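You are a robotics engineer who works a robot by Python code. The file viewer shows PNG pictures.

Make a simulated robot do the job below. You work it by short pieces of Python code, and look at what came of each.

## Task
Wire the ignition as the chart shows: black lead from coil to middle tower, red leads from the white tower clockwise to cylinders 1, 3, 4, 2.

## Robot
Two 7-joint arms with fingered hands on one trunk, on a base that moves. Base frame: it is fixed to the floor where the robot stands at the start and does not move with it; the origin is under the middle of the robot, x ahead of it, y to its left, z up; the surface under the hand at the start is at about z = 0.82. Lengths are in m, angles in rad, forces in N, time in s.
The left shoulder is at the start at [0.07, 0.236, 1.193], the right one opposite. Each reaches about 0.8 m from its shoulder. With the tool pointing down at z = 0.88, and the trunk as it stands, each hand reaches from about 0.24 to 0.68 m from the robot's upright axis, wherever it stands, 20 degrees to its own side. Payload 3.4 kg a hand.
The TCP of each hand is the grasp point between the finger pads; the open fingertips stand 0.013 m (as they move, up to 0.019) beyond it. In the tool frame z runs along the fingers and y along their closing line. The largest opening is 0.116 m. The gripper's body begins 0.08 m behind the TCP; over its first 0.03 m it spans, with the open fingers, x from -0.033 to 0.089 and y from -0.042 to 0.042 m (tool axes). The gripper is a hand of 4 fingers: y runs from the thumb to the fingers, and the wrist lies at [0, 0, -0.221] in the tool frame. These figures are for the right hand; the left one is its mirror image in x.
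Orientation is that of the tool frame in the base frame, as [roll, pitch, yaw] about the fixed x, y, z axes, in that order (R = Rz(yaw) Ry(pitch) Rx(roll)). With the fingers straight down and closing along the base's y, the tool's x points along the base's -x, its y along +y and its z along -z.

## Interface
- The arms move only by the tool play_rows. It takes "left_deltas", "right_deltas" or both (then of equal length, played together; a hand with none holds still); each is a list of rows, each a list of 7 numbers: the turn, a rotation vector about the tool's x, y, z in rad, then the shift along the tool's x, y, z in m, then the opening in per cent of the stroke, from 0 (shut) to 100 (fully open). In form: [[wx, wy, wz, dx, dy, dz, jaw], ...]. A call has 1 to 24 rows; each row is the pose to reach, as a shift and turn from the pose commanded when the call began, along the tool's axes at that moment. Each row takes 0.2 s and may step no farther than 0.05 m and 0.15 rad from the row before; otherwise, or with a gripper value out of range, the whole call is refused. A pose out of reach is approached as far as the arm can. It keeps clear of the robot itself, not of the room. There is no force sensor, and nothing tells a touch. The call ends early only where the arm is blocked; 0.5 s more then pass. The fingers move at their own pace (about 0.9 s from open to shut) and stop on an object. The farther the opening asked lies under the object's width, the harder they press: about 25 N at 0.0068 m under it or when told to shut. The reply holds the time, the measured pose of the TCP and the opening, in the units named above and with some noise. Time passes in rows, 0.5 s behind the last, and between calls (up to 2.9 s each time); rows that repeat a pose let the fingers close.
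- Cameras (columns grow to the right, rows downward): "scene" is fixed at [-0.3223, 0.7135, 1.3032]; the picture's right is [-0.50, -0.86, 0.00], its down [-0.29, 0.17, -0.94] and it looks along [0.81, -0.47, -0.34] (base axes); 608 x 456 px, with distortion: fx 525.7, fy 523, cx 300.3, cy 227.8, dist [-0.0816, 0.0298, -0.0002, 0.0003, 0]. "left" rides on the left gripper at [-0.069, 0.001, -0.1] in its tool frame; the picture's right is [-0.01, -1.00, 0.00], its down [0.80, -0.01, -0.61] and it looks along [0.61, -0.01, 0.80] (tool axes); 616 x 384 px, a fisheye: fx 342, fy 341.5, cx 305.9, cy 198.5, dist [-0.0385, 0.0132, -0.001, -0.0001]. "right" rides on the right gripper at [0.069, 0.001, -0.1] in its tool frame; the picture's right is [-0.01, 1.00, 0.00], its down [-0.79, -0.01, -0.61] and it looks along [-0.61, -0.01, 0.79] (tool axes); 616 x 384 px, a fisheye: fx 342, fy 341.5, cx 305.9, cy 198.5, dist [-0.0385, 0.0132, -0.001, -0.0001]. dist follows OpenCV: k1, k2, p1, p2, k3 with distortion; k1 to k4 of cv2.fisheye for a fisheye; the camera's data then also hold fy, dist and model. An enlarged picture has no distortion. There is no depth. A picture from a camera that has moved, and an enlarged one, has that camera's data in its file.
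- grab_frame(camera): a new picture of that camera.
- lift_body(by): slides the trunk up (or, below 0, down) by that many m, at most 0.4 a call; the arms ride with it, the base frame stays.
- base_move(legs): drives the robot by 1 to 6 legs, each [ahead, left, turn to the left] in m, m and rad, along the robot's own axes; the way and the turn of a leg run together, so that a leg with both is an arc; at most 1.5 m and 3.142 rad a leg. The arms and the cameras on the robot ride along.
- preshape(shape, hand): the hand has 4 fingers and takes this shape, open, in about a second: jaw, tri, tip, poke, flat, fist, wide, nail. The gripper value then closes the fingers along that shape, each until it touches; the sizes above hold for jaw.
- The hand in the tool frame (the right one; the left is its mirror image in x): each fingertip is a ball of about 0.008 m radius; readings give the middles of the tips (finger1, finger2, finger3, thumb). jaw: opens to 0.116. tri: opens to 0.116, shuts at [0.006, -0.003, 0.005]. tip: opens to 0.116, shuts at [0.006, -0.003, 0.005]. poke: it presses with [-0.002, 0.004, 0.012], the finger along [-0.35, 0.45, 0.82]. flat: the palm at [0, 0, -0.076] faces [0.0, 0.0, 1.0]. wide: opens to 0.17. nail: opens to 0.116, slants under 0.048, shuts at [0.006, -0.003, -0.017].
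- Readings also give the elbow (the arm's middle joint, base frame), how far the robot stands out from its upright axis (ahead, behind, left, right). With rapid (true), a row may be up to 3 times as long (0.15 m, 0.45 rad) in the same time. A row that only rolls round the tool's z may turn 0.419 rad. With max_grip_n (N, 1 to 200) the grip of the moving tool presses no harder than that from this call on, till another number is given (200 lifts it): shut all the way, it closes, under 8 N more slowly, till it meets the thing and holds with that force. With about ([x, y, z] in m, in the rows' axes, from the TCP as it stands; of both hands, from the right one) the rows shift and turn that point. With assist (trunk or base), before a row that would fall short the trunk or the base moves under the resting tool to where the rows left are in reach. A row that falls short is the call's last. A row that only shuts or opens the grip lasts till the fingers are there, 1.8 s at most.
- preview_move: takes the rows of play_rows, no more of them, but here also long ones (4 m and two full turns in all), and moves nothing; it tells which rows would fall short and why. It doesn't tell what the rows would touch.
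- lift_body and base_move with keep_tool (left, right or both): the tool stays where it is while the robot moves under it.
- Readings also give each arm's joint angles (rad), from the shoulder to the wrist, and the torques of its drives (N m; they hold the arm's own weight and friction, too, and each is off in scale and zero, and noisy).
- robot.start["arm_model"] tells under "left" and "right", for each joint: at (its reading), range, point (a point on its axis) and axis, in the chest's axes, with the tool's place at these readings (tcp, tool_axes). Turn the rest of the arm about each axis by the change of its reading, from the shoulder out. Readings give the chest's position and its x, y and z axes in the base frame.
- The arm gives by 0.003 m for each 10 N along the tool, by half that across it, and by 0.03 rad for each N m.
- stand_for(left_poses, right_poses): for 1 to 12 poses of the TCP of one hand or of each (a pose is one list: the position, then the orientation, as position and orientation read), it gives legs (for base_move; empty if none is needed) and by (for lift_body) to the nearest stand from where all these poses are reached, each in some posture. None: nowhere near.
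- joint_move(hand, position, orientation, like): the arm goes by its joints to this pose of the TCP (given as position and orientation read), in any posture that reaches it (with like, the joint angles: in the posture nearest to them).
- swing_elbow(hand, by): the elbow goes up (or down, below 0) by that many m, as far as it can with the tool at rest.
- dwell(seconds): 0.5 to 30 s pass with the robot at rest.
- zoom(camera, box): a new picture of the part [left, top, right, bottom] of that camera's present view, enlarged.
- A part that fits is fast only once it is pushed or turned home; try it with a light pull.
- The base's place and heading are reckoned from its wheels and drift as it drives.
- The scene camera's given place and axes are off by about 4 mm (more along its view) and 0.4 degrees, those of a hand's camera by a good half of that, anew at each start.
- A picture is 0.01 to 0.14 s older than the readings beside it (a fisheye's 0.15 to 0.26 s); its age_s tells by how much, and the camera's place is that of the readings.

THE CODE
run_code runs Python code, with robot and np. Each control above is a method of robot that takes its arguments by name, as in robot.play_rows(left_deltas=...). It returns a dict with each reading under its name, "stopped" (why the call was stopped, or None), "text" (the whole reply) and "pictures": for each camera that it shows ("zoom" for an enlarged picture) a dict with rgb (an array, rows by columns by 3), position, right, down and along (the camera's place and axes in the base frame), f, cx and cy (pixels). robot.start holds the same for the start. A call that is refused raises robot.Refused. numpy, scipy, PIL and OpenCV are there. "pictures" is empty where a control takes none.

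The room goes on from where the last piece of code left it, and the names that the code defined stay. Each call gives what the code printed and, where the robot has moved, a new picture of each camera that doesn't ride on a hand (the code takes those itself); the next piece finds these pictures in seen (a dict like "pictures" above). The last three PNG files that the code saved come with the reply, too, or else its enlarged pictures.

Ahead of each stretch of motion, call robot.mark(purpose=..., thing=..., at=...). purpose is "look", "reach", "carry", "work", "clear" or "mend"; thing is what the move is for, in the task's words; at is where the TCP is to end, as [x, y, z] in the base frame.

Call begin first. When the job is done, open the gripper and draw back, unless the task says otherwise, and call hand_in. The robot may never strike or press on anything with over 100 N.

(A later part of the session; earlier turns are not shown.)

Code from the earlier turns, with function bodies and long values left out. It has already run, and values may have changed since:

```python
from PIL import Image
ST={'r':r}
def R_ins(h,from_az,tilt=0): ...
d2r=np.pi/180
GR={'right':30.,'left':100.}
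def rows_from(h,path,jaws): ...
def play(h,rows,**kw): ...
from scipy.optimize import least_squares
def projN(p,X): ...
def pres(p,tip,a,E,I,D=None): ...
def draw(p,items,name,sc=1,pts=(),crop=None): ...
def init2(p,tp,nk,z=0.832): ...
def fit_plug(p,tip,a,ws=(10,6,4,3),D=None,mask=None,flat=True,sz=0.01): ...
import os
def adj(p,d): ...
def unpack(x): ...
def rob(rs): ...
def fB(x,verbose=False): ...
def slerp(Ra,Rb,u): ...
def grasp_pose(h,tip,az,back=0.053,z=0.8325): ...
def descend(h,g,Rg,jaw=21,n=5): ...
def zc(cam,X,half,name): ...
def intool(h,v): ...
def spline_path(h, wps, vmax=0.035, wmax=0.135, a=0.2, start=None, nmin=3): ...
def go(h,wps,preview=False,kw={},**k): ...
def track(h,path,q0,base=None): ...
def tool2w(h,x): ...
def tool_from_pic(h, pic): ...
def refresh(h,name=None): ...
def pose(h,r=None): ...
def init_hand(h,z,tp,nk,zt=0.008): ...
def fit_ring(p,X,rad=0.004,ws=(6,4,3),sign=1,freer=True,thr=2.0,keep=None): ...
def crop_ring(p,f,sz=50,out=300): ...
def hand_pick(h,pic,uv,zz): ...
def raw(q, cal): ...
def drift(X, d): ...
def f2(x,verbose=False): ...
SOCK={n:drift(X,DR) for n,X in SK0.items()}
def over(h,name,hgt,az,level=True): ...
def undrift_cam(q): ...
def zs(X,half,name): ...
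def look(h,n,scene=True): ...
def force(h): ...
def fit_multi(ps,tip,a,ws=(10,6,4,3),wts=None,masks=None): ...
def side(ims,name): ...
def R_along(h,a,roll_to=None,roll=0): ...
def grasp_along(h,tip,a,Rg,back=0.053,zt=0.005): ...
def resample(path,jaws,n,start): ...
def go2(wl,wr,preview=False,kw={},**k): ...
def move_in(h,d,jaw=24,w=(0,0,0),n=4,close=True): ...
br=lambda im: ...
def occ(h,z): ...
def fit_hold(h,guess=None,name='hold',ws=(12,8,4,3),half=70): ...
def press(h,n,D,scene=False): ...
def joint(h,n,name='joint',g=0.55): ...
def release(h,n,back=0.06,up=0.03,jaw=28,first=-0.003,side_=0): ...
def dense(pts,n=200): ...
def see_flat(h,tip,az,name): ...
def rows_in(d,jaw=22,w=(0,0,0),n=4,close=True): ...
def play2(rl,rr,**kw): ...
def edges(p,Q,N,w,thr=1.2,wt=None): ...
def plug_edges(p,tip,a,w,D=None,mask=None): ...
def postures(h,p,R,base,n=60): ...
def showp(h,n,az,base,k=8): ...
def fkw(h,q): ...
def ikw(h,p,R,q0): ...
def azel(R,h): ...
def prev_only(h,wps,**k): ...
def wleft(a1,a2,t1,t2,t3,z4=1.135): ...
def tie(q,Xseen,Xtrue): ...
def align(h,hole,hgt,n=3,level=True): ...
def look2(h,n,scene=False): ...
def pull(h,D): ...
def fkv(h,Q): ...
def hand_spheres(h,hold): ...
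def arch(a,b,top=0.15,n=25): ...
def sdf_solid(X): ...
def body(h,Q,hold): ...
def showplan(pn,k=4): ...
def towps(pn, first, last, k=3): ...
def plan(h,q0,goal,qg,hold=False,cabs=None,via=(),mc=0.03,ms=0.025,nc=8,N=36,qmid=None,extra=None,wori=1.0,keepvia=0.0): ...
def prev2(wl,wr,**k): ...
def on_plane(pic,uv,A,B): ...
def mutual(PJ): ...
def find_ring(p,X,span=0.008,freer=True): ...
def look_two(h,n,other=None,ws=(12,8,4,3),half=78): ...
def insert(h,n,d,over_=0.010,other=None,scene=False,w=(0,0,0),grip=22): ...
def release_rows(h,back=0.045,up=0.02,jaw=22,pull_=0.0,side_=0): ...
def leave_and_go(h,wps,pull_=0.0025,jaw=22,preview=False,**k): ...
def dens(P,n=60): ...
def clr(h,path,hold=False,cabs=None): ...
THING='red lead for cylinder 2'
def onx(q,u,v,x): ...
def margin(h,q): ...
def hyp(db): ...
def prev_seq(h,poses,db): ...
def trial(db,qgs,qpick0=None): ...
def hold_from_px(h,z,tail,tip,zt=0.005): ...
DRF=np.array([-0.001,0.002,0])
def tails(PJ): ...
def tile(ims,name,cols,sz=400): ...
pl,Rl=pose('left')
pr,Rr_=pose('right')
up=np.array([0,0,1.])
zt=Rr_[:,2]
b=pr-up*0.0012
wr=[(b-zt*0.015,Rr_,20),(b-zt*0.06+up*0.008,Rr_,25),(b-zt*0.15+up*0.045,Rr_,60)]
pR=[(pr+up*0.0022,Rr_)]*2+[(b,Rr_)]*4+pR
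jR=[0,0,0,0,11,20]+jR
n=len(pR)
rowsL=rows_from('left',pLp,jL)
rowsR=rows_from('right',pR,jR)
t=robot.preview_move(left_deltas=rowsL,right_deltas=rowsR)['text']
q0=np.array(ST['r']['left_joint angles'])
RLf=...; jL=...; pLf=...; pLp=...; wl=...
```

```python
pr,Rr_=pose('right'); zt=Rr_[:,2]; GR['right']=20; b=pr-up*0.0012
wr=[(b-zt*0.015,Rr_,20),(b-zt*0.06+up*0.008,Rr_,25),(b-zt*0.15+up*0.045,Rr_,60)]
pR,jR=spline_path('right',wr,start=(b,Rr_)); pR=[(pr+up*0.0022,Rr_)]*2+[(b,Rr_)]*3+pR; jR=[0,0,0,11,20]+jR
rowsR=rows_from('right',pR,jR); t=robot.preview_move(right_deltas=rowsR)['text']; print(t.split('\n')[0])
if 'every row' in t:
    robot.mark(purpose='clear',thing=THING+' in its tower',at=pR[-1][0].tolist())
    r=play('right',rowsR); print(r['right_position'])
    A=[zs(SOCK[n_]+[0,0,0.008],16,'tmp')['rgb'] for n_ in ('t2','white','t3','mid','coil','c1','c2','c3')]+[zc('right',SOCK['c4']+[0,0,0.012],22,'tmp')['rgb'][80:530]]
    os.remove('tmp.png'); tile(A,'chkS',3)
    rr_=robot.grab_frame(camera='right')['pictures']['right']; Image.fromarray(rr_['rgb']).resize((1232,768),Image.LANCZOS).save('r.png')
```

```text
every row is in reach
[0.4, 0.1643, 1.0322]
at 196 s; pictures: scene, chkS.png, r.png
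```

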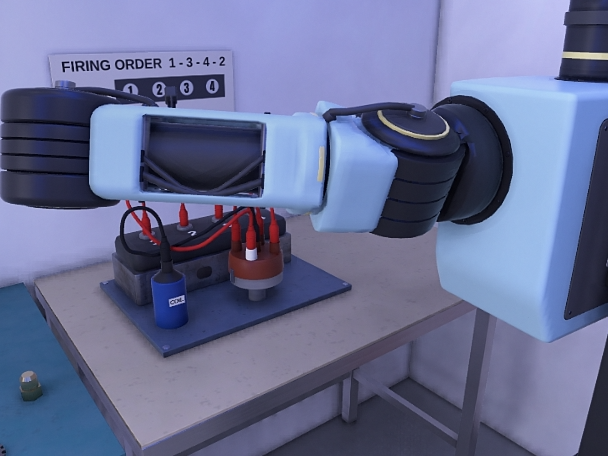

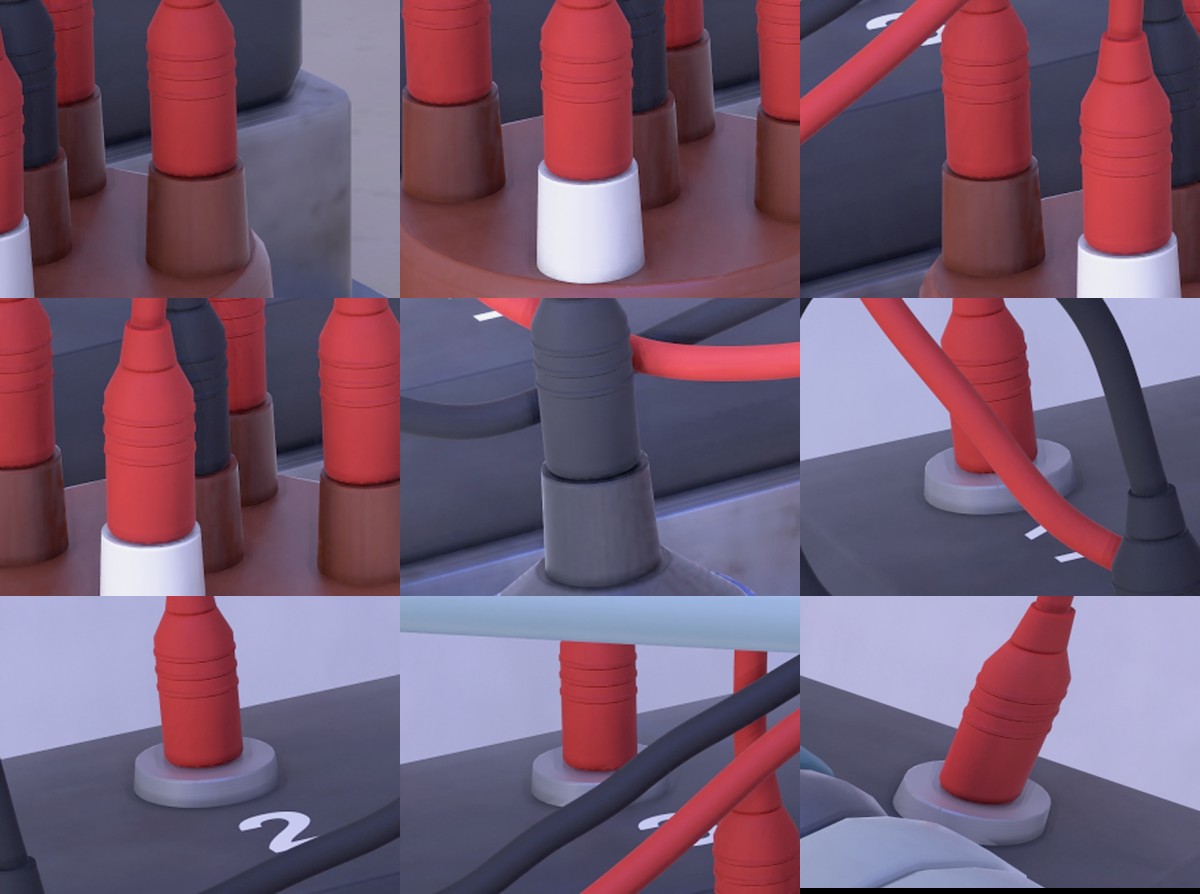

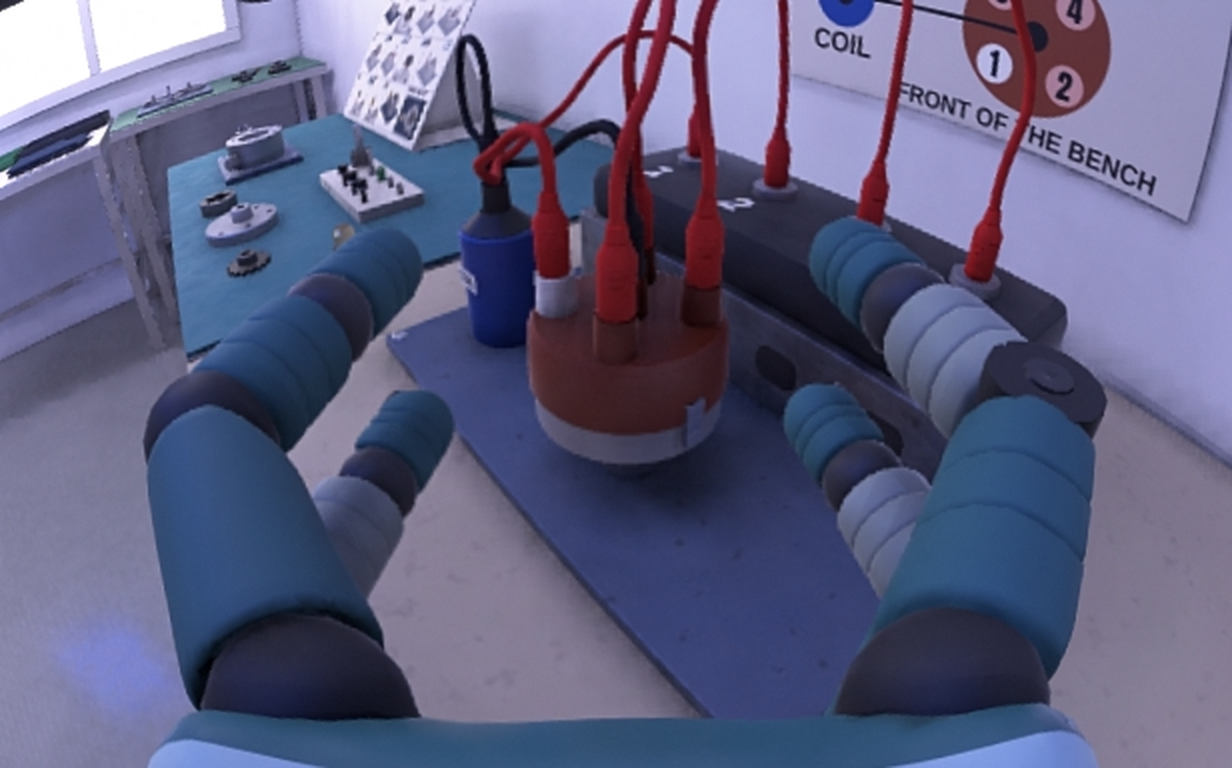

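```python
ims=[]
S0={k:np.array(v) for k,v in SOCK.items()}; S0['c2']=S0['c2']-DRF; S0['t2']=S0['t2']-DRF
def depth(q,S,Rd):
    # tie the picture to the socket's outer rim, then fit the plug's height
    o=np.array(q['position']); az=np.arctan2(*(o-S)[[1,0]]); th=az+np.linspace(-1.75,1.75,60); C=np.c_[np.cos(th),np.sin(th),0*th]
    off=np.zeros(2); Rr=Rd
    for w in (16,10,6,4):
        Q=projN(q,S+Rr*C)+off; Tn=np.gradient(Q,axis=0); N=np.c_[Tn[:,1],-Tn[:,0]]; N/=np.linalg.norm(N,axis=1)[:,None]
        E,ok=edges(q,Q,N,w,wt=np.ones((len(Q),3)))
        f=lambda x:rob((((projN(q,S+Rr*C)+x)-E)*N).sum(1)[ok]); off=least_squares(f,off).x
    q2=dict(q); q2['cx']+=off[0]; q2['cy']+=off[1]
    return q2,projN(q2,S+Rr*C),off
for cam,names in (('scene',('c1','c2','c3')),('right',('c2','c4'))):
  for n_ in names:
    q=zs(S0[n_]+[0,0,0.014],17,'tmp') if cam=='scene' else zc('right',S0[n_]+[0,0,0.014],16 if n_=='c2' else 20,'tmp')
    q2,pts_,off=depth(q,S0[n_],0.015); print(cam,n_,off.round(1))
    ims.append(draw(q2,[dict(tip=S0[n_]-[0,0,0.016],a=np.array([0,0,-1.]))],None,pts=pts_[::2]))
os.remove('tmp.png'); side([i[:,120:490] for i in ims[:3]],'chkS'); side(ims[3:],'chkR')
```

```text
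scene c1 [-0.1  2.1]
scene c2 [2.6 2.2]
scene c3 [2.  5.9]
right c2 [ 7.5 -4.7]
right c4 [ 3.  -2.6]
at 196 s; pictures: chkS.png, chkR.png
```

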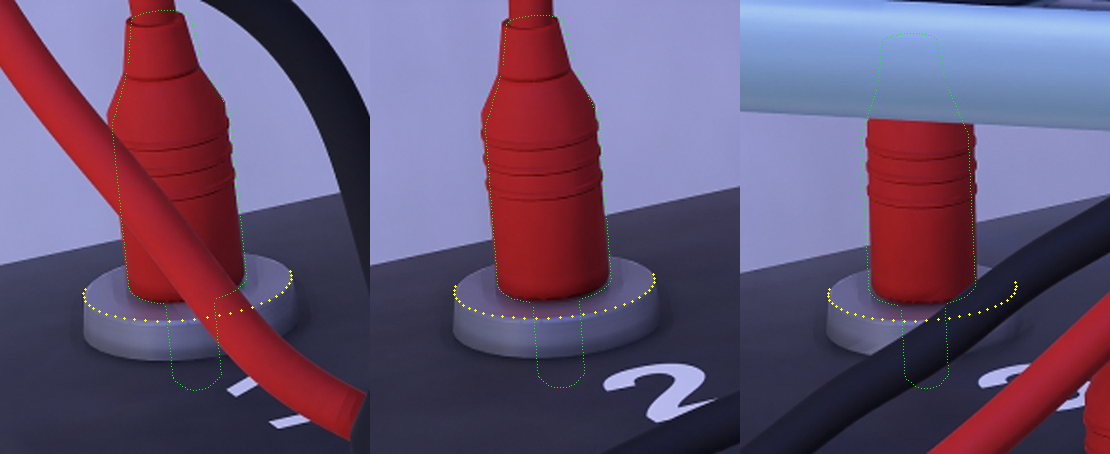

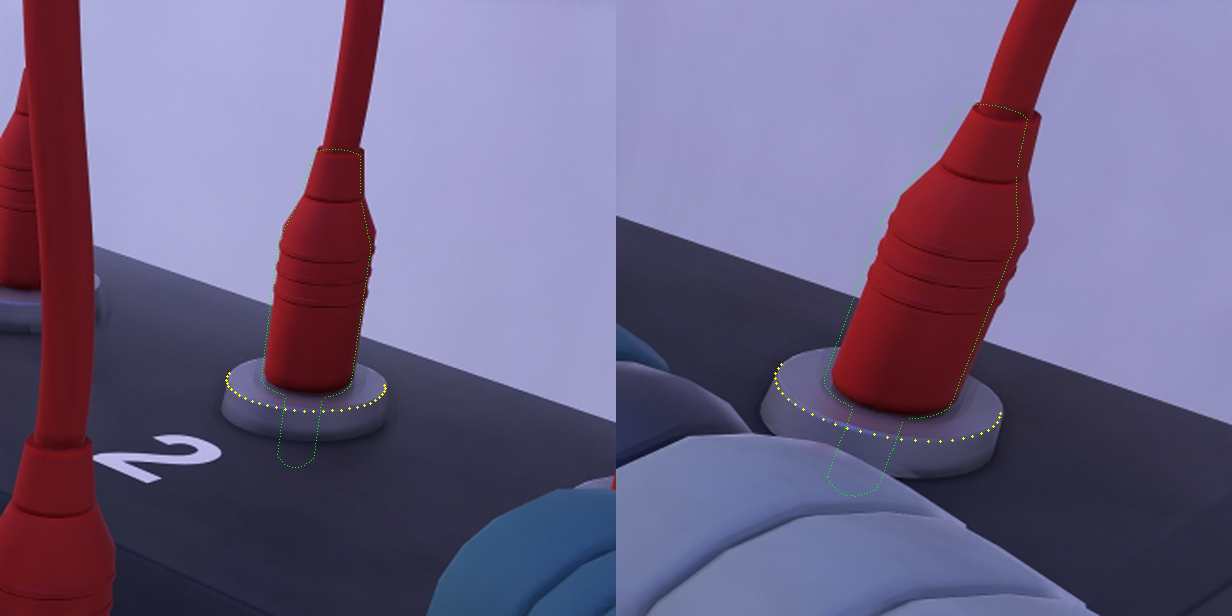

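```python
pl,Rl=pose('left'); RLf=R_ins('left',160*d2r,-15*d2r); pLf=np.array([0.50,0.49,1.26])
wl=[(pl*0.55+pLf*0.45+[-0.005,0.004,-0.005],slerp(Rl,RLf,0.45),30),(pLf,RLf,60)]
robot.mark(purpose='clear',thing='the wired ignition',at=pLf.tolist())
r=go('left',wl); print(r['stopped'],r['left_position'],r['right_position'],[(k,r[k]) for k in r if 'open' in k])
l=robot.grab_frame(camera='left')['pictures']['left']; rr_=robot.grab_frame(camera='right')['pictures']['right']; side([l['rgb'],rr_['rgb']],'lr')
q=zc('right',SOCK['mid']+[0,0,0.015],50,'tmp'); q2=zc('right',(SOCK['c2']+SOCK['c3'])/2+[0,0,0.02],90,'tmp'); os.remove('tmp.png'); side([q['rgb'],q2['rgb']],'chkR')
```

```text
None [0.498, 0.4912, 1.2585] [0.4, 0.1644, 1.0326] []
at 198 s; pictures: scene, lr.png, chkR.png
```

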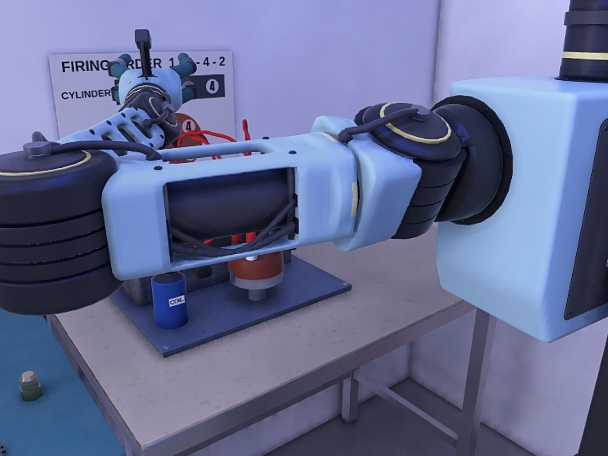

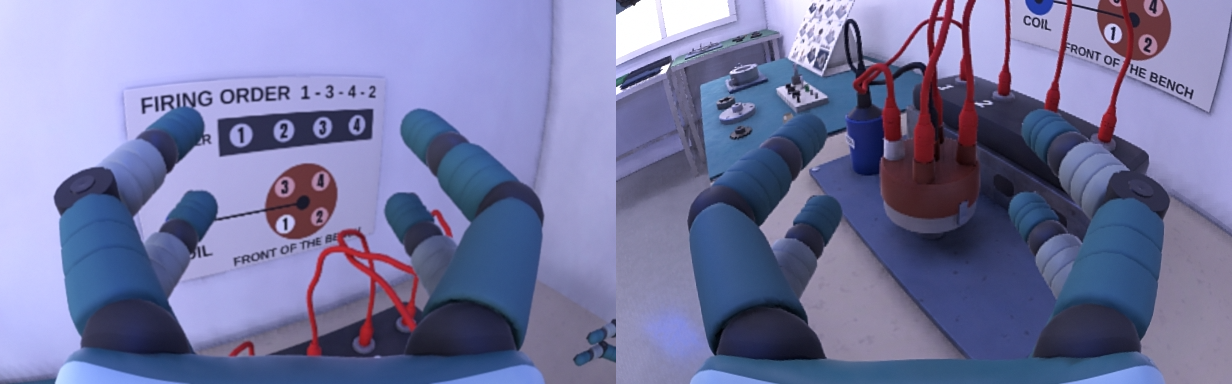

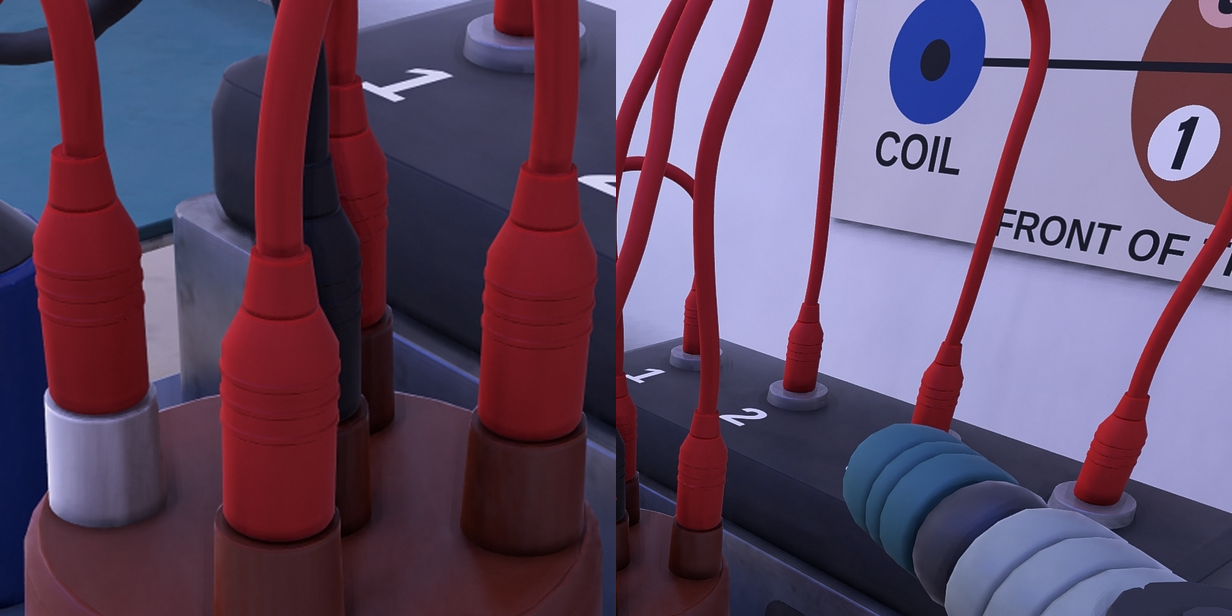

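Request:
hand_in()

```text
Handed in.
```

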